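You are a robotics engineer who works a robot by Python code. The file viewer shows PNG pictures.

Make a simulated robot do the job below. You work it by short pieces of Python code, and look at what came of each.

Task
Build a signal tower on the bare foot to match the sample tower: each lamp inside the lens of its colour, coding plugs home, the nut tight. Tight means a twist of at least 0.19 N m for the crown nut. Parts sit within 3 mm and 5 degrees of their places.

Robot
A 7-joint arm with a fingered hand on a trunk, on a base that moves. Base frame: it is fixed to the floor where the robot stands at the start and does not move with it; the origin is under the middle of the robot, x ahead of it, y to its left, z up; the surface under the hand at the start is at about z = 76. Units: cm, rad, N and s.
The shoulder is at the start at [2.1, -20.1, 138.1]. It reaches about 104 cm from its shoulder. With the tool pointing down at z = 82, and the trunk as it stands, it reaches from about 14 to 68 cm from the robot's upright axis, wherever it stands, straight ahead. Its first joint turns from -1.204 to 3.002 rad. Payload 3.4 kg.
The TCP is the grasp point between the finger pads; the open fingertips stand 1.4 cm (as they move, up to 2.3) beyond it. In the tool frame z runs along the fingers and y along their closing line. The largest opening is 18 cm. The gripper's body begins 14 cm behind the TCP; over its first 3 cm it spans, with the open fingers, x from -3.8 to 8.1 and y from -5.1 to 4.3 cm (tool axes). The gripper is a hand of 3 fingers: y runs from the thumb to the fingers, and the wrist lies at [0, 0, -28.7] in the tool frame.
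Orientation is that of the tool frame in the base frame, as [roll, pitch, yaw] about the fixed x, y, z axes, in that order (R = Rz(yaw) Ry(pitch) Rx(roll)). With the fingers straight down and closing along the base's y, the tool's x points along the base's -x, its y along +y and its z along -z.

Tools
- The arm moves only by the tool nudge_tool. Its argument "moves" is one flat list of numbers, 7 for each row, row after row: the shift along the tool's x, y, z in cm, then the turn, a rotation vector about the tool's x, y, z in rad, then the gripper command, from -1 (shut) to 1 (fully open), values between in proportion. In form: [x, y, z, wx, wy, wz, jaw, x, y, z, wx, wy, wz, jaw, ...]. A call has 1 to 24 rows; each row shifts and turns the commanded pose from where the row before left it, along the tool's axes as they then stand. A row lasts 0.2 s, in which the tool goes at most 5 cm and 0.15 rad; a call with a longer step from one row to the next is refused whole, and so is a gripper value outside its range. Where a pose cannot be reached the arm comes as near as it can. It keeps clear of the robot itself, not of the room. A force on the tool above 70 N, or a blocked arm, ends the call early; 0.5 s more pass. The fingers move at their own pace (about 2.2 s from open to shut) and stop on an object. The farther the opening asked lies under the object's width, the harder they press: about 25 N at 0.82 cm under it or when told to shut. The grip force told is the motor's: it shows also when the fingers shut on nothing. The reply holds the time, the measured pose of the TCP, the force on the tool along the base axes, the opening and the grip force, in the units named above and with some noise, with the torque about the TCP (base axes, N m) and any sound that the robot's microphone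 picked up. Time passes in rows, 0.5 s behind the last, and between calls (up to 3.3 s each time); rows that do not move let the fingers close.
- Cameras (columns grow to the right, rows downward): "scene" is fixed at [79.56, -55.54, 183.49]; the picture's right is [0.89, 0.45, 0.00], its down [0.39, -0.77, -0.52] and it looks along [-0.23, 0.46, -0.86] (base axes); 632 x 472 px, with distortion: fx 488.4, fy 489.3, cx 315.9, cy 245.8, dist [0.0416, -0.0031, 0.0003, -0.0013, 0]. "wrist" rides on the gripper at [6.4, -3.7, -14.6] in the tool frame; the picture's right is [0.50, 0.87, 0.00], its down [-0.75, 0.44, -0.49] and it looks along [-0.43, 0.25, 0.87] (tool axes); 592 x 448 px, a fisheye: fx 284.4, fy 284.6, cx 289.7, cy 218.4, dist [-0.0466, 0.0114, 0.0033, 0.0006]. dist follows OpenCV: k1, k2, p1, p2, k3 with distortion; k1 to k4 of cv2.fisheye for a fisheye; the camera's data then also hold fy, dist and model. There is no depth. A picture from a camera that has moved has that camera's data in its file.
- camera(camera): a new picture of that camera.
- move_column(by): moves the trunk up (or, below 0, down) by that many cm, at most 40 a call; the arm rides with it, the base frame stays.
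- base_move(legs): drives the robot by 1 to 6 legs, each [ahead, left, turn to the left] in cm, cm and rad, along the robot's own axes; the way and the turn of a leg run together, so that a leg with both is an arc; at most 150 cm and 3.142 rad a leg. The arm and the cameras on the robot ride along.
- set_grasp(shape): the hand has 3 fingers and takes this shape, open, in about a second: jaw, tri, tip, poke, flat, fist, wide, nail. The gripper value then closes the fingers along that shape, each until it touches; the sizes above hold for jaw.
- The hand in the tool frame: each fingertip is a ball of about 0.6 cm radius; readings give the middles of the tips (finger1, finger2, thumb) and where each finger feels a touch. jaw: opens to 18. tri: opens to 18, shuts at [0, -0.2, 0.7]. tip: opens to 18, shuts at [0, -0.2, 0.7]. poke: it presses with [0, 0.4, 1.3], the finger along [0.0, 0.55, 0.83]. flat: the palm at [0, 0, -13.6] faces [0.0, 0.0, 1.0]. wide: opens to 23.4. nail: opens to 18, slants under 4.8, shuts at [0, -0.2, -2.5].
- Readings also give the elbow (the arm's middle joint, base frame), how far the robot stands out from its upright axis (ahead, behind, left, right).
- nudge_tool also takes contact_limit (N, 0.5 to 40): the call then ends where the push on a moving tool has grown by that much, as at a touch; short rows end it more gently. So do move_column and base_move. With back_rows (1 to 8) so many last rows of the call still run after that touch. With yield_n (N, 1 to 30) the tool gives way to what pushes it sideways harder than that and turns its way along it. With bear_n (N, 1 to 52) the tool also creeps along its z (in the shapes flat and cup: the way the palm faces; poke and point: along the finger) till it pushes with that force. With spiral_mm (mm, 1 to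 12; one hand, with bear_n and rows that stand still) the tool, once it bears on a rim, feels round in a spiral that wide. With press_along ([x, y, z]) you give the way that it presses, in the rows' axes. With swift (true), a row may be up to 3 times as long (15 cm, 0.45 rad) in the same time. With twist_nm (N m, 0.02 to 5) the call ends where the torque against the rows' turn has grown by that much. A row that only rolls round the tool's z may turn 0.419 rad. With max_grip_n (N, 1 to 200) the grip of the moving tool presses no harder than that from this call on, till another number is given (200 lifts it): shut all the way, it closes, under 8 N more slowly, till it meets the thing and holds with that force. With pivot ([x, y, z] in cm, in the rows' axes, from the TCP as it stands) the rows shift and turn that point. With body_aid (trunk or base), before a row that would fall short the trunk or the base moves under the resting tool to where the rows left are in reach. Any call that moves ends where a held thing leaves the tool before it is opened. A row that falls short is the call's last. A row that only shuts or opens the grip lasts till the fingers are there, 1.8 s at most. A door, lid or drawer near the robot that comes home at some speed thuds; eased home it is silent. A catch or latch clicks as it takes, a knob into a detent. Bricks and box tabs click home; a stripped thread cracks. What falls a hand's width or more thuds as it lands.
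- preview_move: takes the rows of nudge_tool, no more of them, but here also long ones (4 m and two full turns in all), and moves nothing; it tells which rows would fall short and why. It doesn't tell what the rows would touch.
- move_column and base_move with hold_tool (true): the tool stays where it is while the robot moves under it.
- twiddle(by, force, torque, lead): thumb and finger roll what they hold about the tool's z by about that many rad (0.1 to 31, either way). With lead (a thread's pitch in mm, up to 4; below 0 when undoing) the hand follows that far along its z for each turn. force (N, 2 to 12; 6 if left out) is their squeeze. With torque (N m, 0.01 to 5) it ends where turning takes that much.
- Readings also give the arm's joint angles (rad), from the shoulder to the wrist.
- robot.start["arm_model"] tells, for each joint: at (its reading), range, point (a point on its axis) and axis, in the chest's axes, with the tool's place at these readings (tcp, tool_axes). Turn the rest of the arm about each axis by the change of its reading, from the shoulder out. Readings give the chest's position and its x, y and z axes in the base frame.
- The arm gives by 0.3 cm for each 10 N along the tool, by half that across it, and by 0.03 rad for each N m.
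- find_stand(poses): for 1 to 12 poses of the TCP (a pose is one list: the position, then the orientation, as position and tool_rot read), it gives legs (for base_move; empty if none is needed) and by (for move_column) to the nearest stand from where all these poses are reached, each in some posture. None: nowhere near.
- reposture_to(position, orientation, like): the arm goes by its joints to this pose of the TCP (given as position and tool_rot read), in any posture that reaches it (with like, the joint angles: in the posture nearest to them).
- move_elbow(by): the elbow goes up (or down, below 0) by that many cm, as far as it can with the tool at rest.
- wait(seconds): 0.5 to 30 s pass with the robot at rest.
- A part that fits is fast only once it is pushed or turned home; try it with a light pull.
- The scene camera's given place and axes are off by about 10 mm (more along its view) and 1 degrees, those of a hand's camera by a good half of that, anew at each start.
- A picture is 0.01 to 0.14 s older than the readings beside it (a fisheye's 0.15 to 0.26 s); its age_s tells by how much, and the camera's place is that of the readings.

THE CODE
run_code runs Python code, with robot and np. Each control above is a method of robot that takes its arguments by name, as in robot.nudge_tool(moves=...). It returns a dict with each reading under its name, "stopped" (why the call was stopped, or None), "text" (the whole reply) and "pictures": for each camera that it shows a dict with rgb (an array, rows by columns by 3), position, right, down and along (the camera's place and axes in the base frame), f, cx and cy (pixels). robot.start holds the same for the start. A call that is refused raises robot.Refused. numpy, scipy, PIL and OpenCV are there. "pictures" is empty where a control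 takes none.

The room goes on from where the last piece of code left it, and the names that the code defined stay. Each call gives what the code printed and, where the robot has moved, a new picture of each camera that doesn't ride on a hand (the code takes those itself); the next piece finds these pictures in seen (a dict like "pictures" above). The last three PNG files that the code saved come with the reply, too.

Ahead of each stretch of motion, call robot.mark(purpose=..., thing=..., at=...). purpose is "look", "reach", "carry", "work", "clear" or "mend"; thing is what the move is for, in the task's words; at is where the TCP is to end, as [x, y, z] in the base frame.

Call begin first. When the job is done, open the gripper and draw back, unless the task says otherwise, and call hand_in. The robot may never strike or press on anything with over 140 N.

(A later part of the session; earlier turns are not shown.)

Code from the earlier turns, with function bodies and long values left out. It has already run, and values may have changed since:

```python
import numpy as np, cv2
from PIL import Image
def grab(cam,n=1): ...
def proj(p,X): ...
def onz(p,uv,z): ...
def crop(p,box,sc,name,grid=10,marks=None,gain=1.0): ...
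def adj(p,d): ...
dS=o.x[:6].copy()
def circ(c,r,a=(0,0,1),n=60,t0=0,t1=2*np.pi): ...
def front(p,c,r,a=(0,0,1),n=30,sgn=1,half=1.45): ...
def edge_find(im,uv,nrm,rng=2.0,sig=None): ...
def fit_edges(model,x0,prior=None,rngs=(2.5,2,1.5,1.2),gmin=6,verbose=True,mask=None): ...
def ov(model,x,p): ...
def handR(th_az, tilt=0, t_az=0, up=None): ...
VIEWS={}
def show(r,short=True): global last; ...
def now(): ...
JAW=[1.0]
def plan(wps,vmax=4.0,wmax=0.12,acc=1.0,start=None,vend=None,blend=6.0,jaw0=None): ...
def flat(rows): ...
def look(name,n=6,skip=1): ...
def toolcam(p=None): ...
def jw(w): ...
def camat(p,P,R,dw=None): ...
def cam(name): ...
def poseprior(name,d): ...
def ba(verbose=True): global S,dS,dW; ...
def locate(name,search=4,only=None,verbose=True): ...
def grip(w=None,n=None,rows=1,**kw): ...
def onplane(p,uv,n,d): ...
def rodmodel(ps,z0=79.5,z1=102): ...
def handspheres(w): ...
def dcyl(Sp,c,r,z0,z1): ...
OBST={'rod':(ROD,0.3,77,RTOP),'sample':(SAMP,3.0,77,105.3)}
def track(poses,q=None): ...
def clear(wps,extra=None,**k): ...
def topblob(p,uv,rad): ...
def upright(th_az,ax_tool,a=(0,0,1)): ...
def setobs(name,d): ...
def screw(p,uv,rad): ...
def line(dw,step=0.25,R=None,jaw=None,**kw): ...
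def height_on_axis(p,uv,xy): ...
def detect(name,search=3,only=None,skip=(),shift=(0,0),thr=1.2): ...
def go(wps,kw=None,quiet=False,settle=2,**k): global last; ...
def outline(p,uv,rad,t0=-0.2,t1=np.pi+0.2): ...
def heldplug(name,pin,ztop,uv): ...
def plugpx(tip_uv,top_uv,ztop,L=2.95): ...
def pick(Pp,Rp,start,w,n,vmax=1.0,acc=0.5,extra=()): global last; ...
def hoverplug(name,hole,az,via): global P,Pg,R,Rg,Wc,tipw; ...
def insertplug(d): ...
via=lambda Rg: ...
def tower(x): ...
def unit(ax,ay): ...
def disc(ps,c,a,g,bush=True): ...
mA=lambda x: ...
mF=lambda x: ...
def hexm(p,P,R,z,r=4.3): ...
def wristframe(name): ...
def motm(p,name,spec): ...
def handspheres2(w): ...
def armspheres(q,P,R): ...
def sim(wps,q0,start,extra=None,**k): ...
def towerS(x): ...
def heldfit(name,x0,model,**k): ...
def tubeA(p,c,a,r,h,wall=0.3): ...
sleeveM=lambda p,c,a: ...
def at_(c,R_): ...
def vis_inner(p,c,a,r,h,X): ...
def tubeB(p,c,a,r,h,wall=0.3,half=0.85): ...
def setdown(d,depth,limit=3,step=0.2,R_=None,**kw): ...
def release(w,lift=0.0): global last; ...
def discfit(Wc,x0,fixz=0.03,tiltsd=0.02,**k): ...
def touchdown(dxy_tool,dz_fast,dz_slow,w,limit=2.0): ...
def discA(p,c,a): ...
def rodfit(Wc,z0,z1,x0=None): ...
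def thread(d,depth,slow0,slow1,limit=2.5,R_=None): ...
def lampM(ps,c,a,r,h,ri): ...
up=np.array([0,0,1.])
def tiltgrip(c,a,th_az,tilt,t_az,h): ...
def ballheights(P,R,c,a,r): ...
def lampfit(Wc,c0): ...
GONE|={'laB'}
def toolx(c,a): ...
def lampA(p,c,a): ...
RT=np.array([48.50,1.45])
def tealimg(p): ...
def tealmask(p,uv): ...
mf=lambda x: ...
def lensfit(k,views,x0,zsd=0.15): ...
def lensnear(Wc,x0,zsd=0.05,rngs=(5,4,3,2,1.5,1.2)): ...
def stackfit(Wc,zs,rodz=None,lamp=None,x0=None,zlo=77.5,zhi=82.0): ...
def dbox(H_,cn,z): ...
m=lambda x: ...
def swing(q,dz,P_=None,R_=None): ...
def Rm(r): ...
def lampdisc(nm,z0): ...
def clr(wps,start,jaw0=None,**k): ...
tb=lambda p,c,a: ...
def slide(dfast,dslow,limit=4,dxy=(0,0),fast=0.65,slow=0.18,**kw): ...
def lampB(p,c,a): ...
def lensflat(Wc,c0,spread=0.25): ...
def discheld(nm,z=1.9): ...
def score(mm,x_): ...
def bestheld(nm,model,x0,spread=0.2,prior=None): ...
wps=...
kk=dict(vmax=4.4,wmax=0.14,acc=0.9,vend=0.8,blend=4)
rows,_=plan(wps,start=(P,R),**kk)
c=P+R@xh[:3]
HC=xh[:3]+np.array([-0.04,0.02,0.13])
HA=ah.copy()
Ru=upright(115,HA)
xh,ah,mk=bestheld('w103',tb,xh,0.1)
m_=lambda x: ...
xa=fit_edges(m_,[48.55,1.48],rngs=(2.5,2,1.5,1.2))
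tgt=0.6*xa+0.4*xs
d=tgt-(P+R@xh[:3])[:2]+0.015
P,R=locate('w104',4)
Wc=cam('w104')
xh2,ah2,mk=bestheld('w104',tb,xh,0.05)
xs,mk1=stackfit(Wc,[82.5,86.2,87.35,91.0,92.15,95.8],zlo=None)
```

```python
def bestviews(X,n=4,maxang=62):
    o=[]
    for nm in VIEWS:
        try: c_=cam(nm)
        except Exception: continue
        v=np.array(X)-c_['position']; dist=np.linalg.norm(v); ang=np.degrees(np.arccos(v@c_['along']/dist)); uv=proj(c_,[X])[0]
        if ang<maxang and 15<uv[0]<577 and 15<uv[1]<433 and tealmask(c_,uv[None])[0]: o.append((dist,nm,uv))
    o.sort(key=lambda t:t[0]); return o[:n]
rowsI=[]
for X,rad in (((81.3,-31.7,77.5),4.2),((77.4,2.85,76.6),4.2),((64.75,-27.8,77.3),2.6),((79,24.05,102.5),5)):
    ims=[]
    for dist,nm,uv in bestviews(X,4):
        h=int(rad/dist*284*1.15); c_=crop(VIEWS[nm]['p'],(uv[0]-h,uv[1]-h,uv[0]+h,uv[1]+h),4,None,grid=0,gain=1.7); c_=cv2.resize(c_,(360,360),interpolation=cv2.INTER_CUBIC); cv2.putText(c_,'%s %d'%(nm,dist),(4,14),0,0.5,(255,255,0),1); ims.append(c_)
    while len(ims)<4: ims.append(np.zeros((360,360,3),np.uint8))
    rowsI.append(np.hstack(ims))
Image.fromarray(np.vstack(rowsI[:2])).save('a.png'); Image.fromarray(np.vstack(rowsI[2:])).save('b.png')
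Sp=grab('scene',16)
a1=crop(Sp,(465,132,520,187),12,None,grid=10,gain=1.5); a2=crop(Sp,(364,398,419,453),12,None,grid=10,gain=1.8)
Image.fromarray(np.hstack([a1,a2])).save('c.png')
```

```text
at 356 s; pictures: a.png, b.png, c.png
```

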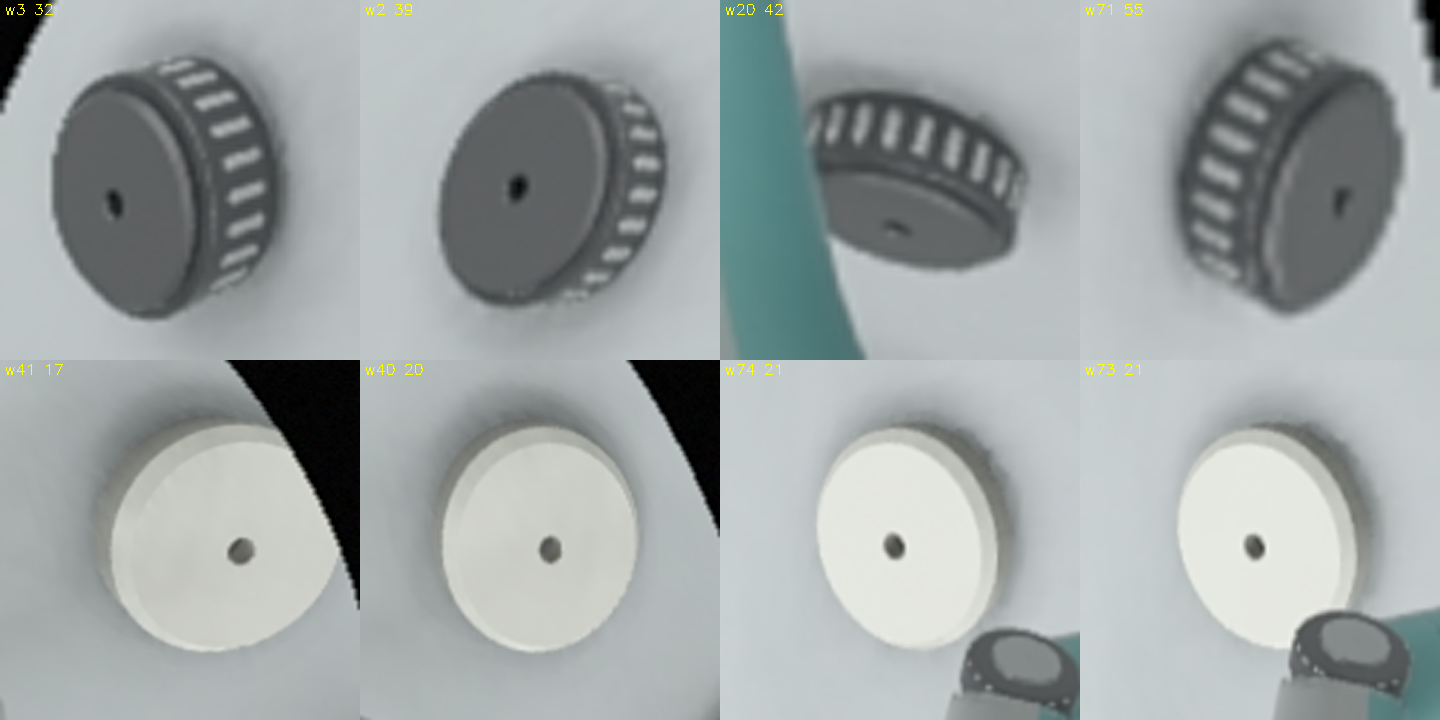

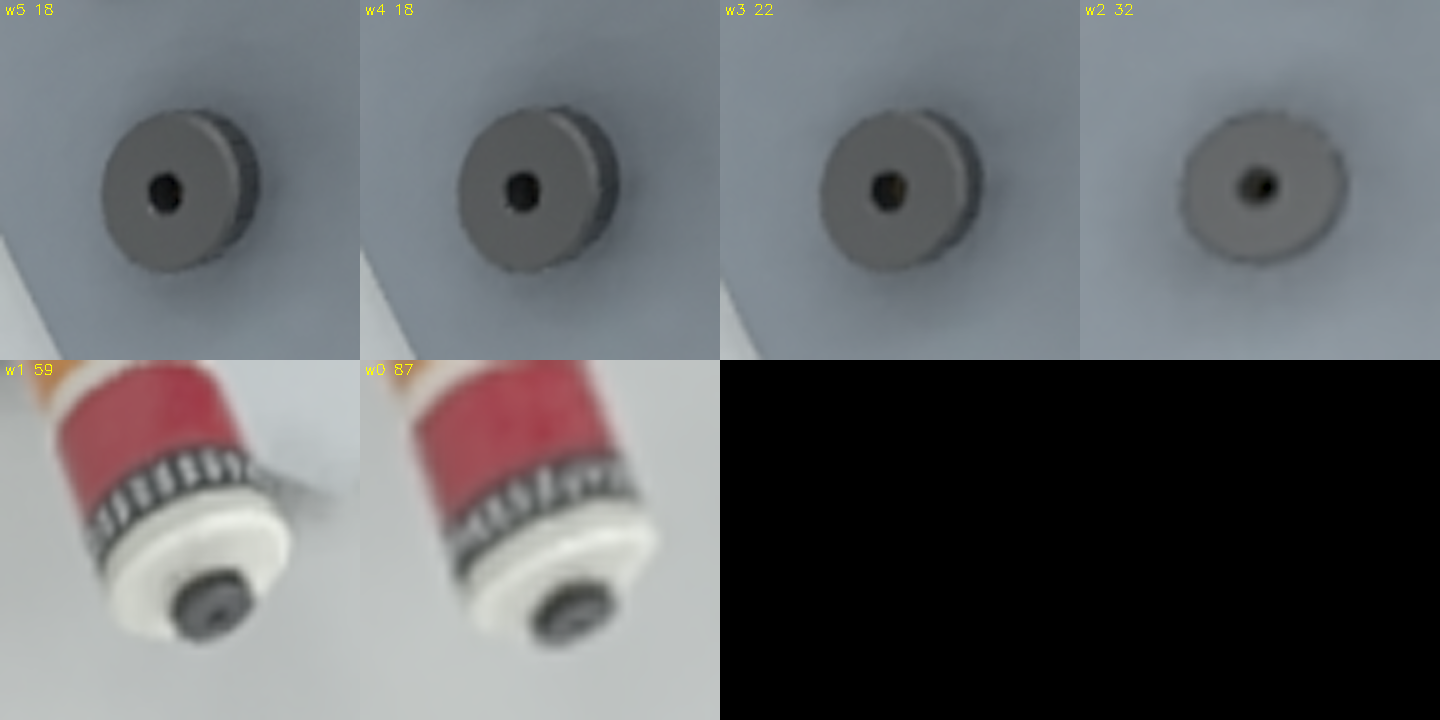

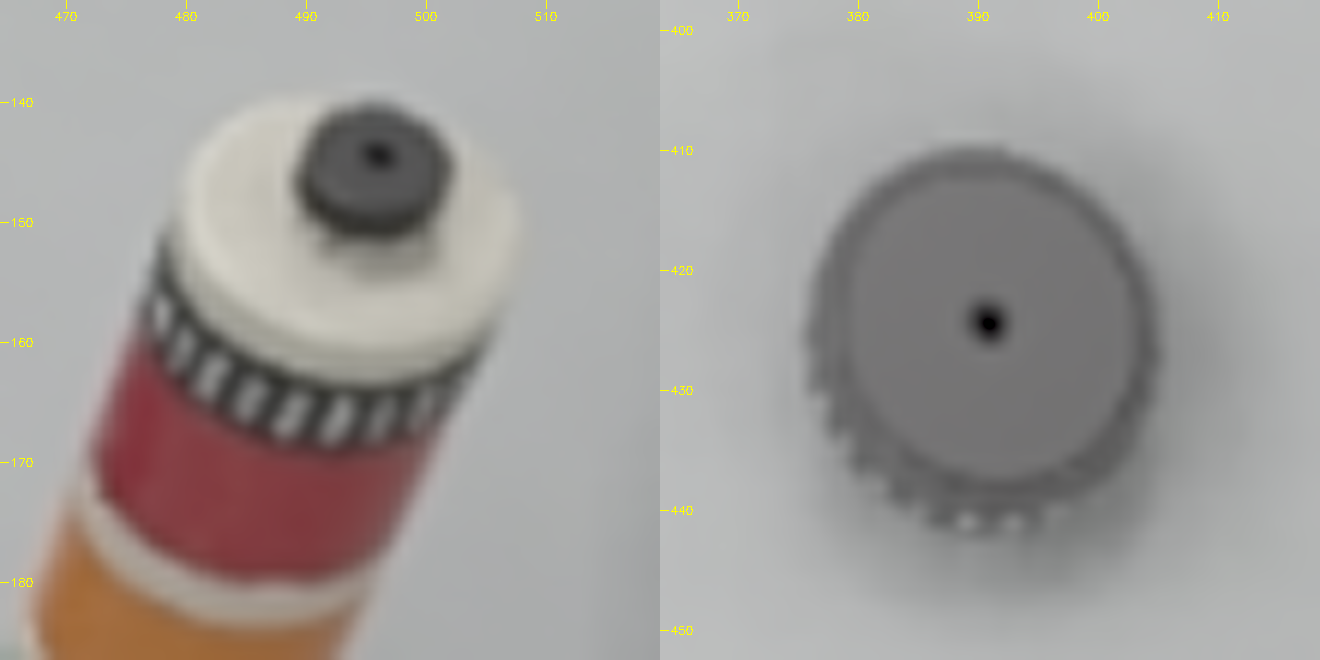

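```python
def buzM(ps,c,a,hb=2.0,hs=0.4,rs=2.55,rb=0.36):
    "c = centre of the body's top"
    c=np.array(c); o=[]
    for p in ps: o+=[(p,front(p,c-hb*a,2.94,a,36)),(p,front(p,c+hs*a,rs,a,36,sgn=-1)),(p,circ(c+hs*a,rb,a,14)),(p,front(p,c+hs*a,rs,a,24,half=0.9))]
    return o
ps_=[cam(n) for n in('w3','w2','w20','w71')]+[adj(Sp,dS)]
m_=lambda x:buzM(ps_,x[:3],up,x[3],0.4,x[4])
xb=fit_edges(m_,[81.3,-31.68,78.28,2.0,2.55],rngs=(2.5,2,1.5,1.2),mask=tealmask)
uv=proj(ps_[0],[[81.3,-31.7,77.5]])[0]; crop(ps_[0],(uv[0]-45,uv[1]-45,uv[0]+45,uv[1]+45),9,'a.png',marks=ov(m_,xb,ps_[0]),gain=1.6)
OBST['stack']=(OBST['stack'][0],2.95,77,100.65)
cZ=np.array([xb[0],xb[1],xb[2]-xb[3]])
for th,tl in ((100,0),(100,5),(100,8),(70,5)):
    Pg,Rg=tiltgrip(cZ,up,th,tl,153,1.15); Ph=Pg-Rg[:,2]*4.5
    wps=[(P+np.array([0,-0.3,3.5]),None,None),(P+np.array([8,-1.5,4.0]),None,None),(np.array([78,-29,89]),Rg,jw(7.6)),(Ph,Rg,jw(7.6))]
    kk=dict(vmax=4.4,wmax=0.14,acc=0.8,blend=3)
    q,ps=sim(wps,last['joint angles'],(P,R),jaw0=jw(7.4),**kk); q,ps=sim([(Pg,Rg,None)],q,ps,jaw0=jw(7.4))
    rows,_=plan(wps+[(Pg,Rg,None)],start=(P,R),**kk); print('   ',th,tl,robot.preview_move(moves=flat(rows))['text'].split('\nfingertips')[0])
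print(clr(wps,(P,R),jaw0=jw(7.4),**kk)[:7])
```

```text
fit [ 81.38  -31.645  78.212   1.937   2.647] sd [0.01  0.008 0.008 0.013 0.007] medres px 0.22 n 469
19 rows {'hand-rod': (2.7, 2), 'hand-stack': (0.5, 0), 'hand-lamp': (2.1, 0), 'hand-table': (5.5, 18)} q [ 1.08  0.82 -1.46  0.36 -1.45  1.18 -2.11] margin [1.7 1.2 1.1 0.2 1.2 0.7 0.9] elbow [ 49. -23. 125.] err 0.0
4 rows {'hand-table': (1.0, 3)} q [ 1.03  0.61 -1.42  0.03 -1.37  1.14 -2.34] margin [1.9 1.  1.1 0.  1.4 0.8 0.7] elbow [ 52. -16. 121.] err 4.2
    100 0 every row is in reach
19 rows {'hand-rod': (2.7, 2), 'hand-stack': (0.5, 0), 'hand-lamp': (2.1, 0), 'hand-table': (5.2, 18)} q [ 1.06  0.96 -1.47  0.64 -1.51  1.06 -1.94] margin [1.7 1.2 1.1 0.2 1.2 0.7 1.1] elbow [ 46. -27. 126.] err 0.0
4 rows {'hand-table': (0.7, 3)} q [ 0.99  0.84 -1.44  0.43 -1.45  1.01 -2.06] margin [1.9 1.2 1.1 0.4 1.4 1.  0.9] elbow [ 48. -24. 123.] err 0.0
    100 5 every row is in reach
19 rows {'hand-rod': (2.7, 2), 'hand-stack': (0.5, 0), 'hand-lamp': (2.1, 0), 'hand-table': (5.0, 18)} q [ 1.05  1.01 -1.48  0.76 -1.55  1.   -1.85] margin [1.7 1.2 1.1 0.2 1.2 0.7 1.1] elbow [ 45. -28. 127.] err 0.0
4 rows {'hand-table': (0.5, 3)} q [ 0.98  0.9  -1.46  0.57 -1.49  0.94 -1.97] margin [1.9 1.3 1.1 0.5 1.3 1.  1. ] elbow [ 46. -26. 123.] err 0.0
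    100 8 every row is in reach
19 rows {'hand-rod': (2.7, 2), 'hand-stack': (0.5, 0), 'hand-lamp': (2.1, 0), 'hand-table': (5.1, 18)} q [ 1.06  0.95 -1.47  0.64 -1.51  1.06 -1.42] margin [1.7 1.2 1.1 0.2 1.2 0.7 1.6] elbow [ 46. -27. 126.] err 0.0
4 rows {'hand-table': (0.6, 3)} q [ 0.99  0.83 -1.44  0.42 -1.45  1.01 -1.54] margin [1.9 1.2 1.1 0.4 1.4 1.  1.5] elbow [ 48. -23. 123.] err 0.0
    70 5 every row is in reach
[(3.2, 0.5, 2.1), (3.2, 0.6, 2.3), (2.7, 1.2, 2.7), (2.8, 1.7, 3.3), (4.8, 3.7, 5.3), (7.2, 5.0, 6.7), (10.3, 7.7, 9.3)]
at 356 s; pictures: scene, a.png
```

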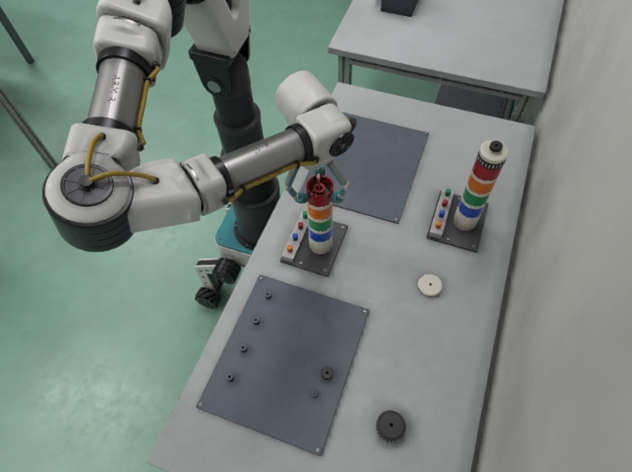

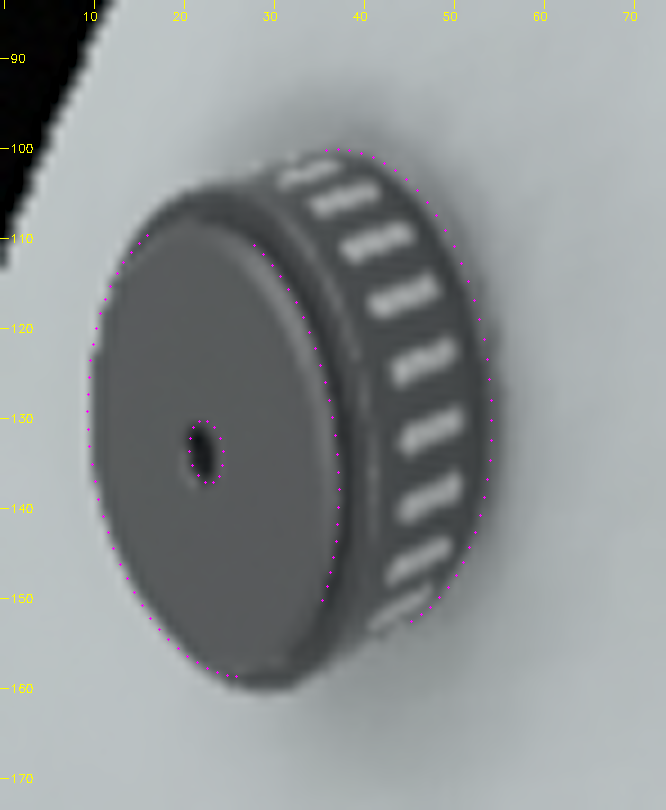

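```python
th,tl,taz=90,4,153
Pg,Rg=tiltgrip(cZ,up,th,tl,taz,1.15); Ph=Pg-Rg[:,2]*4.5
wps=[(P+np.array([0,-0.3,3.6]),None,None),(P+np.array([8,-1.5,4.2]),None,None),(np.array([78,-29,89]),Rg,jw(7.6)),(Ph,Rg,jw(7.6))]
robot.mark(purpose='clear',thing='red lens',at=[float(v) for v in wps[1][0]])
release(7.4)
robot.mark(purpose='reach',thing='buzzer',at=[float(v) for v in Pg])
r=go(wps,start=(P,R),**kk)
GONE.add('buz')
look('w105'); P,R=locate('w105',4); Wc=cam('w105')
def buzA(p,c,a):
    "c = centre of the body's underside"
    c=np.array(c); return [(p,front(p,c,2.94,a,36,half=1.0)),(p,front(p,c+1.94*a,2.94,a,36,sgn=-1)),(p,circ(c+2.34*a,2.62,a,48)),(p,circ(c+2.34*a,0.35,a,14))]
m_=lambda x:buzA(Wc,x[:3],up)
xz=fit_edges(m_,cZ,rngs=(4,3,2,1.5,1.2),mask=tealmask,prior=lambda x:(x[2]-cZ[2])/0.06)
crop(VIEWS['w105']['p'],(220,90,380,250),6,'a.png',grid=20,marks=ov(m_,xz,Wc),gain=1.6)
Sp=grab('scene',8); Sc=adj(Sp,dS)
crop(Sp,(285,160,355,265),9,'b.png',grid=20,marks=[proj(Sc,circ([*RT,100.6],2.94,up,50))]+[proj(Sc,front(Sc,np.array([*RT,z]),2.94,up,30)) for z in(96.95,95.8,92.15,91.0,87.35,86.2,82.55)],gain=1.2);
```

```text
released 7.41 [-0.6, 0.1, 1.0] [48.67, 1.77, 100.05] None None
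21 rows; stopped None
clock: 361.9
position: [81.21, -31.24, 82.89]
tool_rot: [3.113, -0.065, 0.005]
contact_force: [0.6, 0.5, -0.3]
mean force: [-0.09, -0.35, 0.02]
torque: [-0.02, -0.02, -0.02]
grip_width: 7.5
grip_force: 0.1
fingertips: [[3.74, 2.19, 0.71], [-3.87, 2.25, 0.79], [-0.06, -4.38, 0.6]]
joint angles: [1.056, 0.962, -1.429, 0.672, -1.548, 1.093, -1.747]
elbow: [46.05, -27.21, 126.23]
joints allow a turn about the tool's z of: [4.712, -1.222]
trunk travel left (down, up): [-48.4, 5.9]
w105 at [ 81.16 -31.    82.86] tilt [-0.064  0.028] corr [0.09 0.07 0.19] {'nut': 0.2, 'm1b': 0.6}
fit [ 81.418 -31.658  76.578] sd [0.012 0.011 0.032] medres px 0.15 n 80
at 362 s; pictures: scene, a.png, b.png
```

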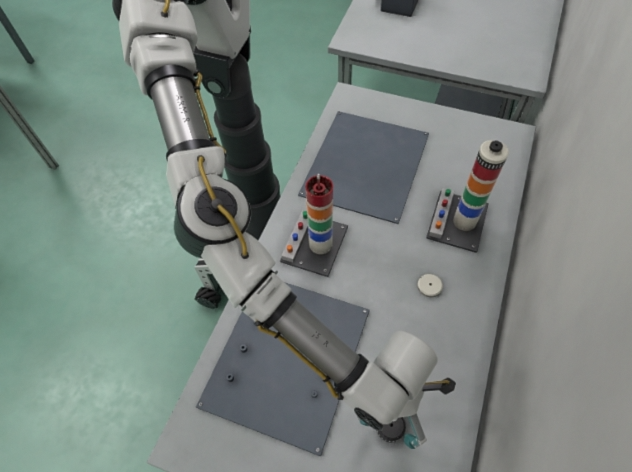

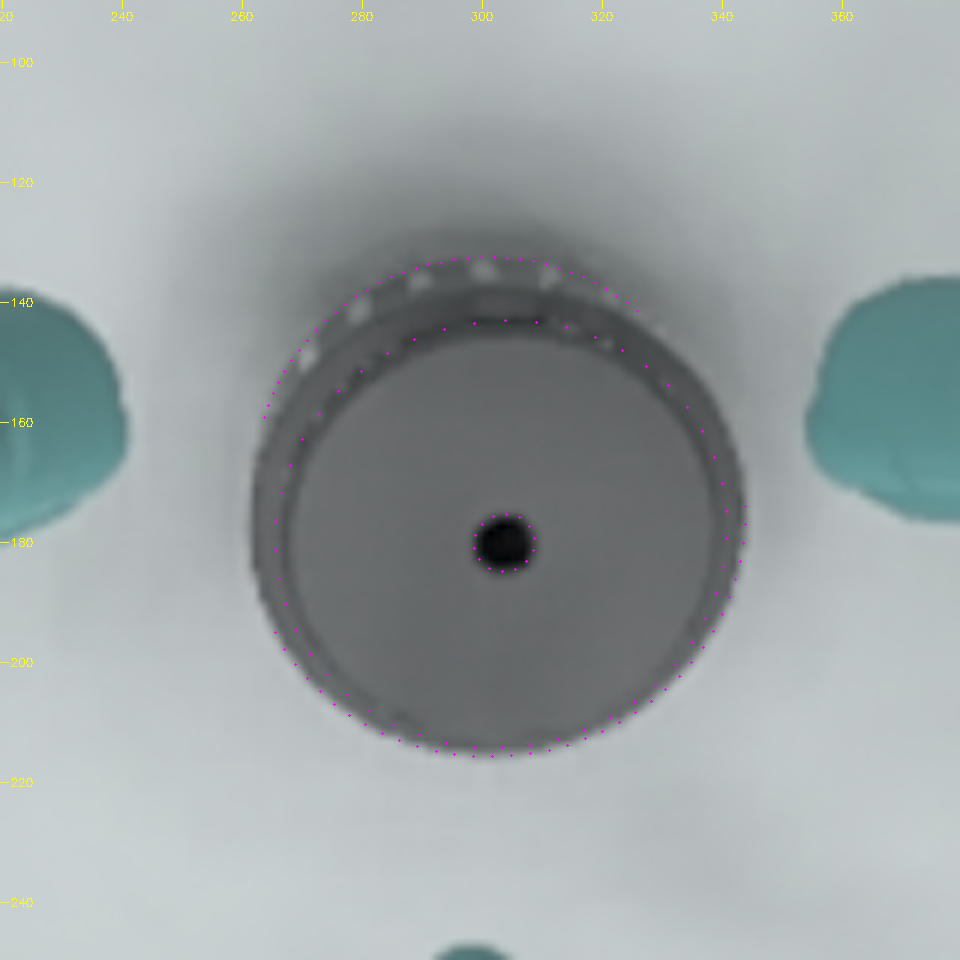

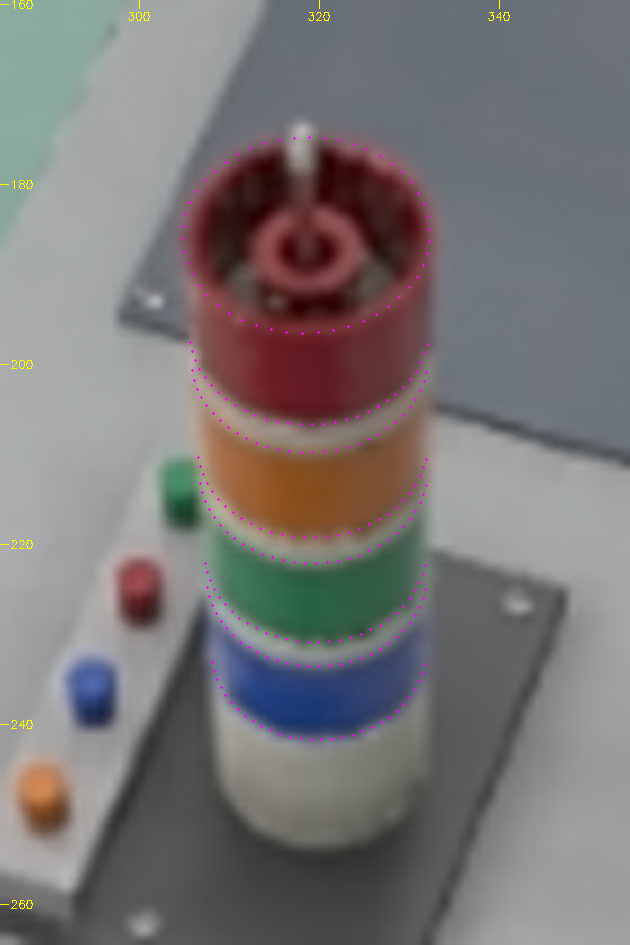

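```python
cZ=np.array([81.36,-31.69,76.3]); Pg,Rg=tiltgrip(cZ,up,th,tl,taz,1.1)
r=pick(Pg,Rg,(P,R),7.4,10)
look('w106'); P,R=locate('w106',4)
def buzA(p,c,a,R_=2.98):
    c=np.array(c); return [(p,front(p,c,R_,a,36,half=1.0)),(p,front(p,c+1.94*a,R_,a,36,sgn=-1)),(p,front(p,c+2.34*a,2.48,a,36,half=1.3)),(p,circ(c+2.34*a,0.35,a,14))]
xh,ah,mk=bestheld('w106',buzA,toolx(cZ,up),0.15)
crop(VIEWS['w106']['p'],(220,110,380,270),6,'a.png',grid=20,marks=mk,gain=1.6)
print(P+R@xh[:3],R@ah)
```

```text
None
clock: 365.8
position: [81.24, -31.68, 78.24]
tool_rot: [3.108, -0.062, -0.001]
contact_force: [0.6, 0.0, -0.2]
mean force: [-0.02, 0.01, -0.15]
torque: [-0.06, 0.04, -0.02]
grip_width: 5.53
grip_force: 10.6
fingertips: [[2.96, 1.71, 0.71], [-2.94, 1.69, 0.7], [0.01, -3.19, 0.68]]
touch: [[2.59, 1.53, 0.72], [-2.58, 1.63, 0.63], [-0.04, -2.95, 0.72]]
joint angles: [0.991, 0.855, -1.405, 0.471, -1.503, 1.035, -1.855]
elbow: [47.44, -24.22, 123.06]
joints allow a turn about the tool's z of: [4.887, -1.047]
trunk travel left (down, up): [-48.4, 5.9]
w106 at [ 81.22 -31.67  78.18] tilt [-0.062  0.034] corr [0.02 0.07 0.05] {'nut': 0.1}
[(2454, [-0.09, 0.1, 1.91, 0.05, 0.04]), (2454, [-0.09, 0.1, 1.91, 0.05, 0.04]), (2451, [-0.08, 0.1, 1.9, 0.05, 0.04])]
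[ 81.25348214 -31.82947771  76.27782825] [-0.00885309 -0.00701838  0.99993641]
at 366 s; pictures: scene, a.png
```

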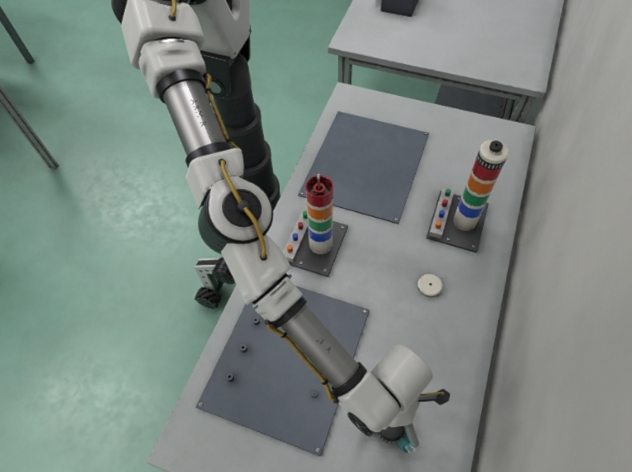

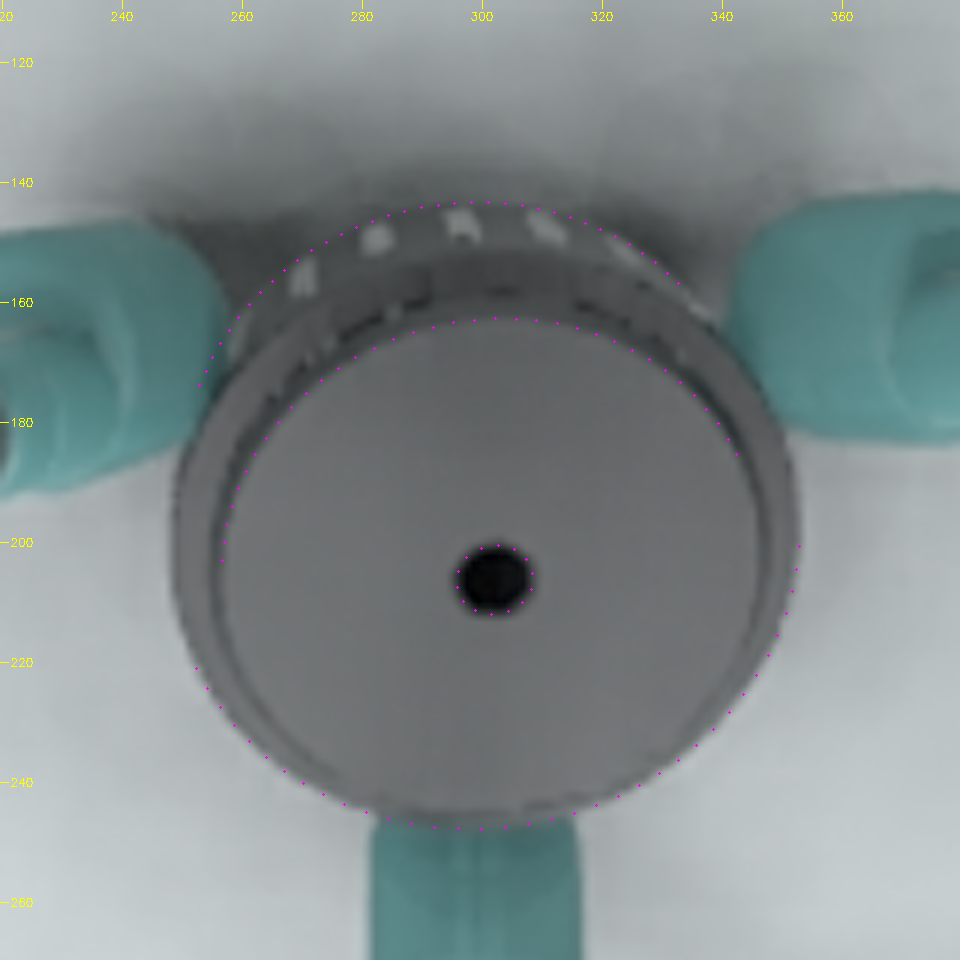

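```python
HA=ah.copy(); HC=xh[:3]-ah*0.4; Ru=upright(78,HA)
wps=[(P+np.array([-0.8,0.4,6]),None,None),(at_([61,-10.5,104],Ru),Ru,None),(at_([51.8,-1.8,107.3],Ru),Ru,None),(at_([RT[0],RT[1],106.7],Ru),Ru,None),(at_([RT[0],RT[1],105.5],Ru),Ru,None)]
kk=dict(vmax=4.2,wmax=0.14,acc=0.8,vend=0.4,blend=4)
sim(wps,last['joint angles'],(P,R),jaw0=jw(5.6),**kk)
rows,_=plan(wps,start=(P,R),**kk); pv=robot.preview_move(moves=flat(rows))['text']; print(pv); assert pv.startswith('every row is in reach')
robot.mark(purpose='carry',thing='buzzer',at=[float(v) for v in at_([RT[0],RT[1],100.2],Ru)])
r=go(wps,start=(P,R),**kk)
look('w107'); P,R=locate('w107',4); Wc=cam('w107')
xh,ah,mk=bestheld('w107',buzA,xh,0.08)
xs,mk1=stackfit(Wc,[76.75,82.5,86.2,87.35,91.0,92.15,95.8,96.95],zlo=None)
crop(VIEWS['w107']['p'],(220,80,380,270),5,'a.png',grid=20,marks=mk+mk1,gain=1.3)
HC=xh[:3]-ah*0.4; print(P+R@HC,R@ah)
```

```text
21 rows {'hand-rod': (3.2, 20), 'hand-stack': (5.7, 20), 'hand-table': (1.4, 0)} q [ 1.37  1.17 -1.37  2.4  -1.67  1.67 -0.01] margin [1.6 1.2 1.1 0.1 1.1 0.3 1.1] elbow [ 43. -32. 135.] err 0.0
every row is in reach
fingertips at the last pose, as now bent (base frame): [[51.2, -0.8, 107.4], [45.4, 0.4, 107.1], [49.3, 4.6, 107.0]]
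23 rows; stopped None
clock: 371.2
position: [48.53, 1.51, 108.0]
tool_rot: [3.099, -0.05, -0.21]
contact_force: [0.1, 0.2, -0.2]
mean force: [-0.05, 0.1, -0.77]
torque: [0.03, -0.01, -0.04]
grip_width: 5.57
grip_force: 9.7
fingertips: [[2.95, 1.58, 0.75], [-2.94, 1.69, 0.7], [-0.01, -3.24, 0.7]]
touch: [[2.69, 1.41, 0.64], [-2.47, 1.49, 0.72], [-0.02, -2.87, 0.7]]
joint angles: [1.323, 1.154, -1.351, 2.391, -1.698, 1.684, -0.002]
elbow: [43.26, -31.87, 135.0]
joints allow a turn about the tool's z of: [2.967, -2.967]
trunk travel left (down, up): [-48.4, 5.9]
w107 at [ 48.56   1.48 108.02] tilt [-0.039  0.052] corr [-0.01 -0.02  0.01] {'nut': 0.2, 'm1b': 0.5, 'm2b': 0.2, 'fs2': 0.4, 'fs3': 0.3}
[(2309, [-0.05, 0.02, 1.88, 0.05, 0.04]), (2308, [-0.05, 0.02, 1.88, 0.04, 0.04]), (2307, [-0.05, 0.02, 1.88, 0.05, 0.04])]
fit [48.662  1.433] sd [0.007 0.008] medres px 0.37 n 205
[ 48.58183939   1.36815175 105.73711772] [-0.00266343  0.00447116  0.99998666]
at 371 s; pictures: scene, a.png
```

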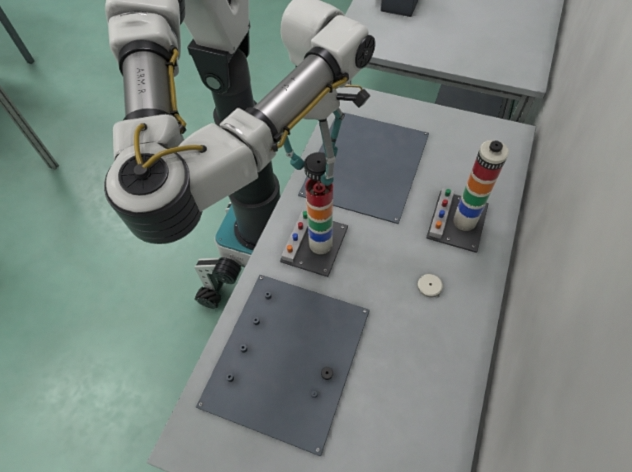

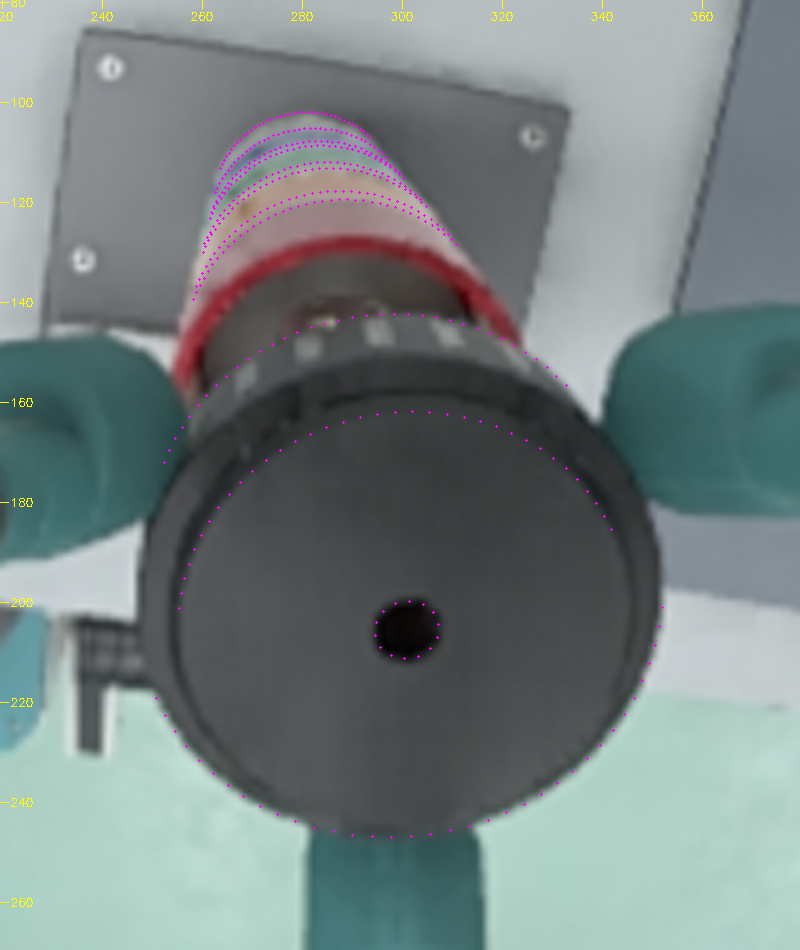

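```python
m_=lambda x:[(Wc,front(Wc,np.array([x[0],x[1],100.6]),2.98,up,40,half=1.15)),(Wc,front(Wc,np.array([x[0],x[1],100.6]),2.69,up,40,half=0.9))]
xa=fit_edges(m_,[48.55,1.45],rngs=(2.5,2,1.5,1.2),mask=tealmask)
tips={'w98':(305.6,230.8),'w99':(310.2,256.5),'w103':(296.6,216),'w104':(290.4,238.8),'w94':(307.3,267)}
for nm,uv in tips.items(): print(nm,onz(cam(nm),uv,104.4).round(2),onz(cam(nm),uv,104.2).round(2))
Sp=grab('scene',16); Sc=adj(Sp,dS)
crop(Sp,(298,148,342,202),16,'a.png',grid=10,marks=[proj(Sc,[[*RT,104.4]]),proj(Sc,circ(P+R@xh[:3]+up*2.34,0.35,up,12)),proj(Sc,front(Sc,P+R@xh[:3],2.98,up,30))],gain=1.6);
```

```text
fit [48.56   1.473] sd [0.005 0.007] medres px 0.09 n 77
w98 [[ 48.55   1.46 104.4 ]] [[ 48.44   1.39 104.2 ]]
w99 [[ 48.48   1.34 104.4 ]] [[ 48.34   1.26 104.2 ]]
w103 [[ 48.55   1.45 104.4 ]] [[ 48.49   1.4  104.2 ]]
w104 [[ 48.57   1.41 104.4 ]] [[ 48.49   1.35 104.2 ]]
w94 [[ 48.48   1.26 104.4 ]] [[ 48.36   1.15 104.2 ]]
at 371 s; pictures: a.png
```

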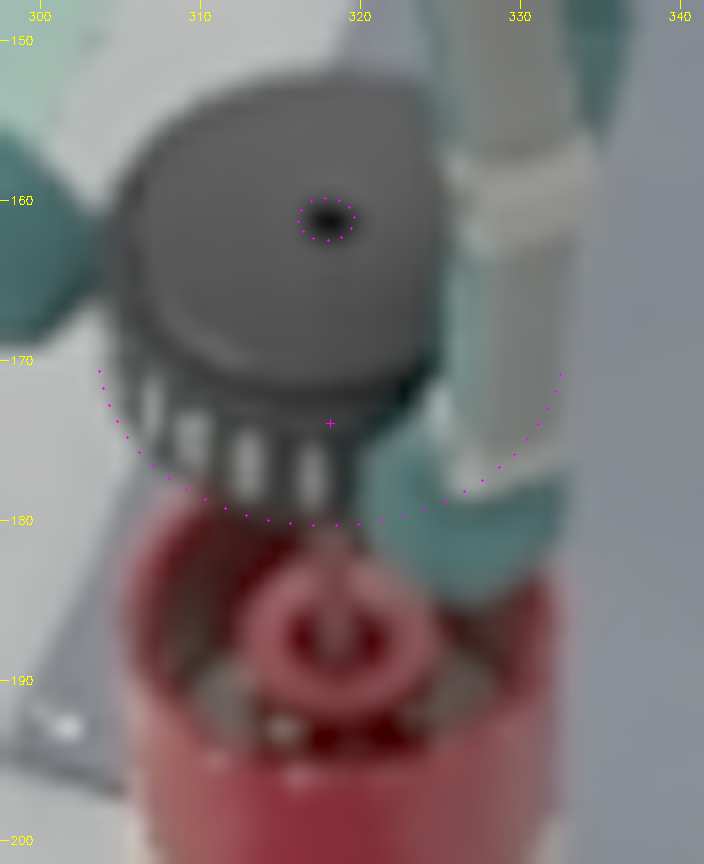

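```python
j=JAW[0]; dzs=[0.5]+[0.2]*8+[0.45]*6+[0.18]*7
rows=[[*(R.T@np.array([-0.04*(i==0),0.08*(i==0),-dz])),0,0,0,j] for i,dz in enumerate(dzs)]
r=robot.nudge_tool(moves=flat(rows),contact_limit=3.2); show(r)
look('w108'); P,R=locate('w108',4); Wc=cam('w108')
xh2,ah2,mk=bestheld('w108',buzA,xh,0.08)
xs,mk1=stackfit(Wc,[76.75,82.5,86.2,87.35,91.0,92.15,95.8,96.95],zlo=None)
crop(VIEWS['w108']['p'],(220,80,380,270),5,'a.png',grid=20,marks=mk+mk1,gain=1.3)
print(P+R@xh2[:3],R@ah2)
```

```text
clock: 375.9
position: [48.57, 1.61, 102.46]
tool_rot: [3.105, -0.055, -0.209]
contact_force: [-0.3, -2.6, 1.1]
torque: [0.02, -0.03, 0.01]
grip_width: 5.44
grip_force: 9.8
fingertips: [[3.03, 1.67, 0.66], [-2.94, 1.69, 0.7], [-0.01, -3.23, 0.66]]
touch: [[2.54, 1.45, 0.6], [-2.62, 1.59, 0.74], [-0.03, -2.91, 0.61]]
joint angles: [1.215, 1.148, -1.41, 2.375, -1.85, 1.6, -0.003]
elbow: [42.85, -31.57, 132.71]
joints allow a turn about the tool's z of: [2.967, -2.967]
trunk travel left (down, up): [-49.5, 4.8]
stopped in row 21: the force on the tool changed by as much as was asked; the commanded pose now lies on the row's line, as far along as the tool got
w108 at [ 48.56   1.63 102.47] tilt [-0.046  0.047] corr [-0.03 -0.15 -0.05] {'p1': 0.1, 'p2': 0.2, 'nut': 0.3, 'm1a': 0.6, 'm1b': 0.4, 'm2b': 0.1, 'fs2': 0.2, 'fs3': 0.5}
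[(2337, [-0.05, 0.08, 1.84, 0.04, 0.05]), (2337, [-0.05, 0.08, 1.84, 0.04, 0.05]), (2337, [-0.05, 0.08, 1.84, 0.04, 0.05])]
fit [48.645  1.419] sd [0.005 0.007] medres px 0.3 n 225
[ 48.58110703   1.47220908 100.62858595] [-0.01595244 -0.01157665  0.99980597]
at 376 s; pictures: scene, a.png
```

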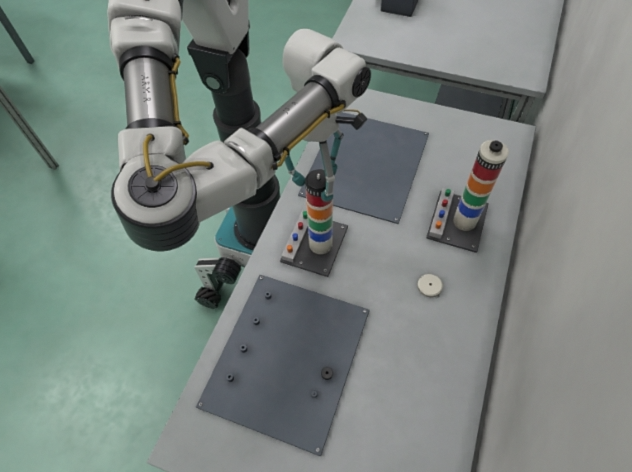

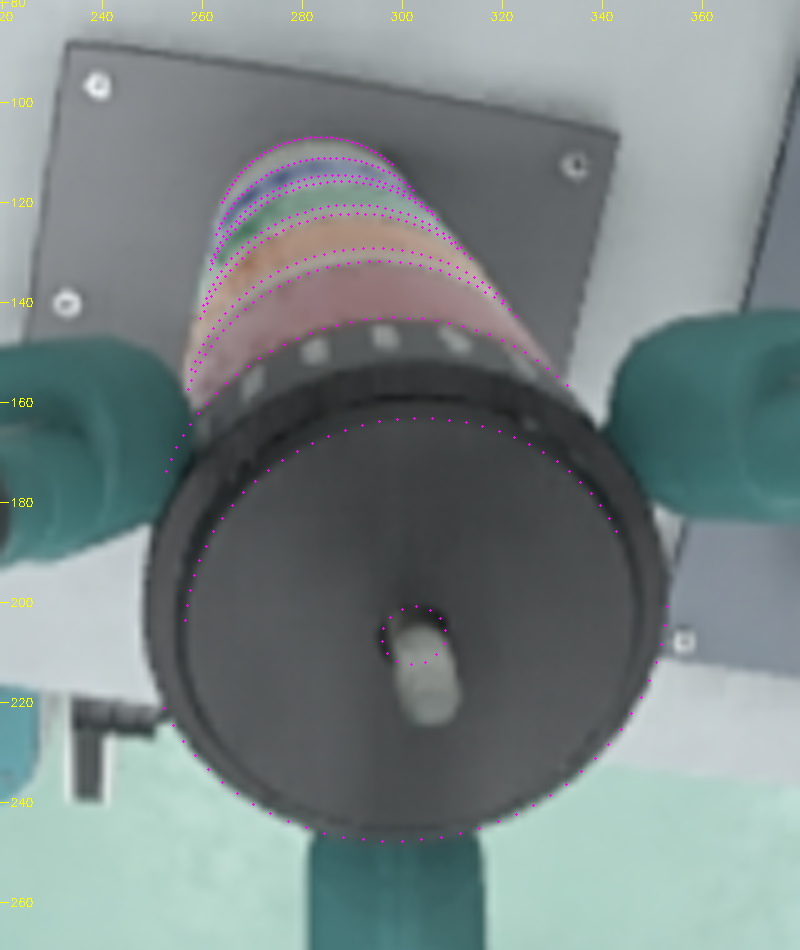

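```python
def capM(ps,c,a,hw,ht,rt,R_=2.98,rb=0.35):
    c=np.array(c); o=[]
    for p in ps: o+=[(p,front(p,c,R_,a,36,half=1.1)),(p,front(p,c+hw*a,R_,a,36,half=1.1)),(p,circ(c+ht*a,rt,a,48)),(p,circ(c+ht*a,rb,a,14))]
    return o
ps_=[cam(n) for n in('w40','w41','w73','w74')]
m_=lambda x:capM(ps_,[x[0],x[1],x[2]],up,x[3],x[4],x[5])
xc=fit_edges(m_,[77.4,2.85,75.87,0.9,1.2,2.6],rngs=(3,2.5,2,1.5,1.2),mask=tealmask,gmin=2)
ims=[]
for p_ in (ps_[0],ps_[2]):
    uv=proj(p_,[[77.4,2.85,76.6]])[0]; ims.append(cv2.resize(crop(p_,(uv[0]-55,uv[1]-55,uv[0]+55,uv[1]+55),7,None,marks=ov(m_,xc,p_),gain=0.7),(740,740)))
Image.fromarray(np.hstack(ims)).save('a.png')
```

```text
fit [77.423  2.856 75.954  0.9    1.138  2.645] sd [0.003 0.002 0.01  0.011 0.011 0.003] medres px 0.16 n 424
at 376 s; pictures: a.png
```

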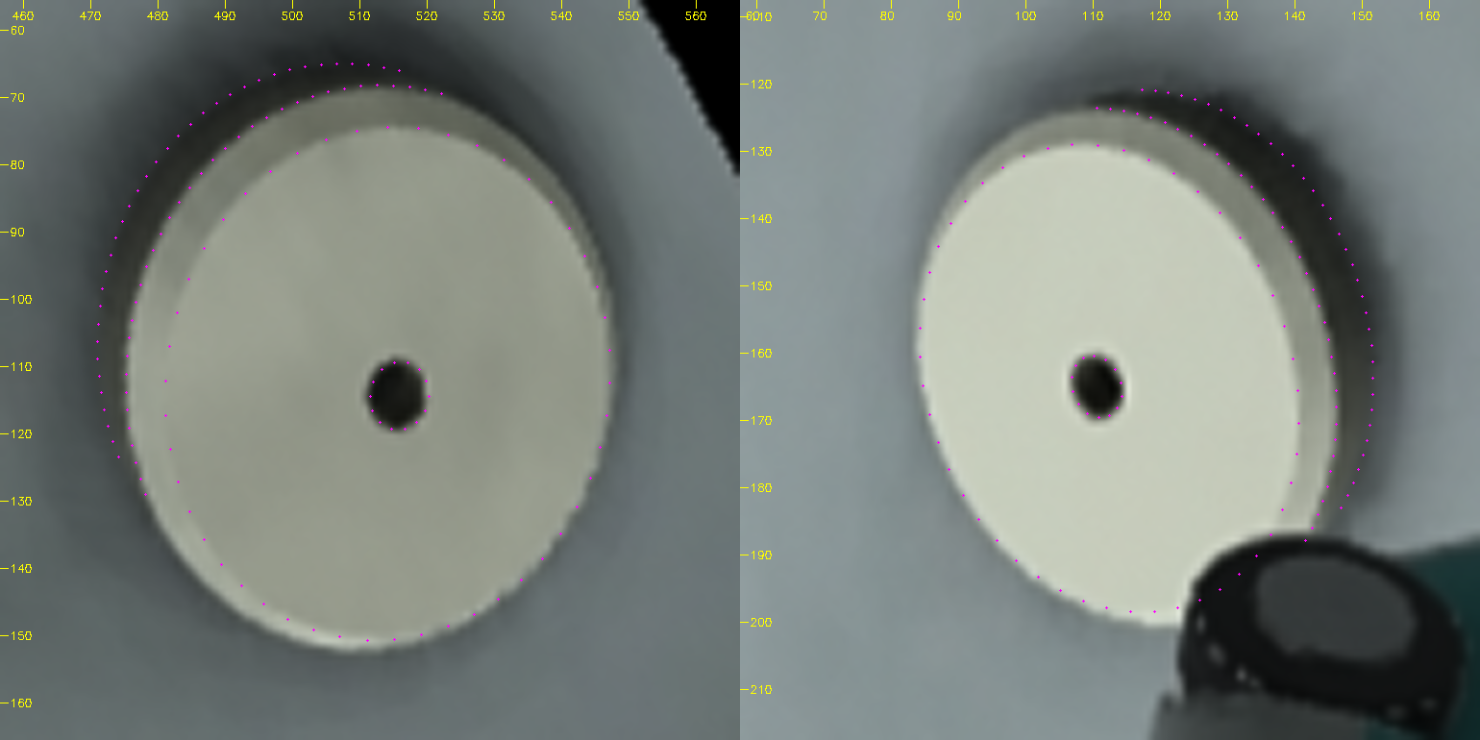

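```python
OBST['stack']=(OBST['stack'][0],2.98,77,103.0)
cC=np.array([77.42,2.86,75.9]); th=84; Rg=handR(th); Ph=cC+up*(1.53+3.2)-Rg@np.array([0,0.08,0])
wps=[(P+np.array([0,0,3.2]),None,None),(P+np.array([7,-2.5,4.0]),None,None),(np.array([74,2,90]),Rg,jw(7.3)),(Ph,Rg,jw(7.3))]
kk=dict(vmax=4.2,wmax=0.14,acc=0.8,blend=3)
q,ps=sim(wps,last['joint angles'],(P,R),jaw0=jw(7.4),**kk); sim([(Ph-up*3.2,Rg,None)],q,ps,jaw0=jw(7.2))
cl=clr(wps,(P,R),jaw0=jw(7.4),**kk); print(cl[:8]); assert min(c_[0] for c_ in cl)>1 and min(c_[1] for c_ in cl)>0.35
robot.mark(purpose='clear',thing='buzzer',at=[float(v) for v in wps[1][0]])
release(7.4)
robot.mark(purpose='reach',thing='cap',at=[float(v) for v in Ph-up*3.2])
r=go(wps,start=(P,R),**kk)
GONE.add('cap')
look('w109'); P,R=locate('w109',4); Wc=cam('w109')
def capA(p,c,a,R_=2.98):
    c=np.array(c); return [(p,front(p,c,R_,a,36,half=0.9)),(p,circ(c+0.9*a,R_,a,48)),(p,front(p,c+1.17*a,2.65,a,36,half=1.4)),(p,circ(c+1.17*a,0.36,a,14))]
m_=lambda x:capA(Wc,x[:3],up)
xz=fit_edges(m_,cC,rngs=(4,3,2,1.5,1.2),mask=tealmask,prior=lambda x:(x[2]-cC[2])/0.06,gmin=3)
crop(VIEWS['w109']['p'],(220,90,380,250),6,'a.png',grid=20,marks=ov(m_,xz,Wc),gain=0.9); print(R.T@(xz-P))
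```

```text
16 rows {'hand-rod': (1.8, 3), 'hand-stack': (0.6, 0), 'hand-lamp': (3.1, 0), 'hand-table': (3.3, 15)} q [ 1.05  0.65 -1.44  1.05 -1.84  1.2  -0.91] margin [1.7 1.1 1.1 0.1 1.  0.4 2.1] elbow [ 52. -17. 123.] err 0.0
3 rows {'hand-table': (0.1, 2)} q [ 1.01  0.61 -1.45  0.96 -1.84  1.15 -0.94] margin [1.9 1.  1.1 0.9 1.  0.8 2.1] elbow [ 51. -16. 122.] err 0.0
[(3.2, 0.6, 3.1), (3.2, 0.8, 4.2), (2.2, 1.4, 4.7), (1.8, 1.7, 4.9), (3.5, 1.7, 5.1), (5.7, 3.0, 5.3), (7.5, 5.7, 7.3), (9.9, 7.4, 10.0)]
released 7.34 [0.2, -0.3, -0.2] [48.59, 1.76, 102.37] None None
18 rows; stopped None
clock: 380.8
position: [77.36, 2.93, 80.48]
tool_rot: [3.14, 0.002, -0.104]
contact_force: [0.2, -0.1, -0.1]
mean force: [0.22, -0.34, -0.12]
torque: [0.0, -0.01, 0.01]
grip_width: 7.38
grip_force: 0.0
fingertips: [[3.7, 2.15, 0.65], [-3.82, 2.18, 0.75], [-0.04, -4.26, 0.74]]
joint angles: [1.056, 0.668, -1.433, 1.1, -1.859, 1.225, -0.871]
elbow: [51.28, -17.95, 122.41]
joints allow a turn about the tool's z of: [4.014, -2.094]
trunk travel left (down, up): [-48.7, 5.6]
w109 at [77.16  3.01 80.73] tilt [0.004 0.   ] corr [-0.1  -0.06  0.16] {'fs1': 0.2, 'fs2': 0.5, 'fs3': 0.5, 'ss1': 0.2}
fit [77.392  2.793 75.682] sd [0.007 0.005 0.026] medres px 0.17 n 108
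[0.27354065 0.18964777 5.04431802]
at 381 s; pictures: scene, a.png
```

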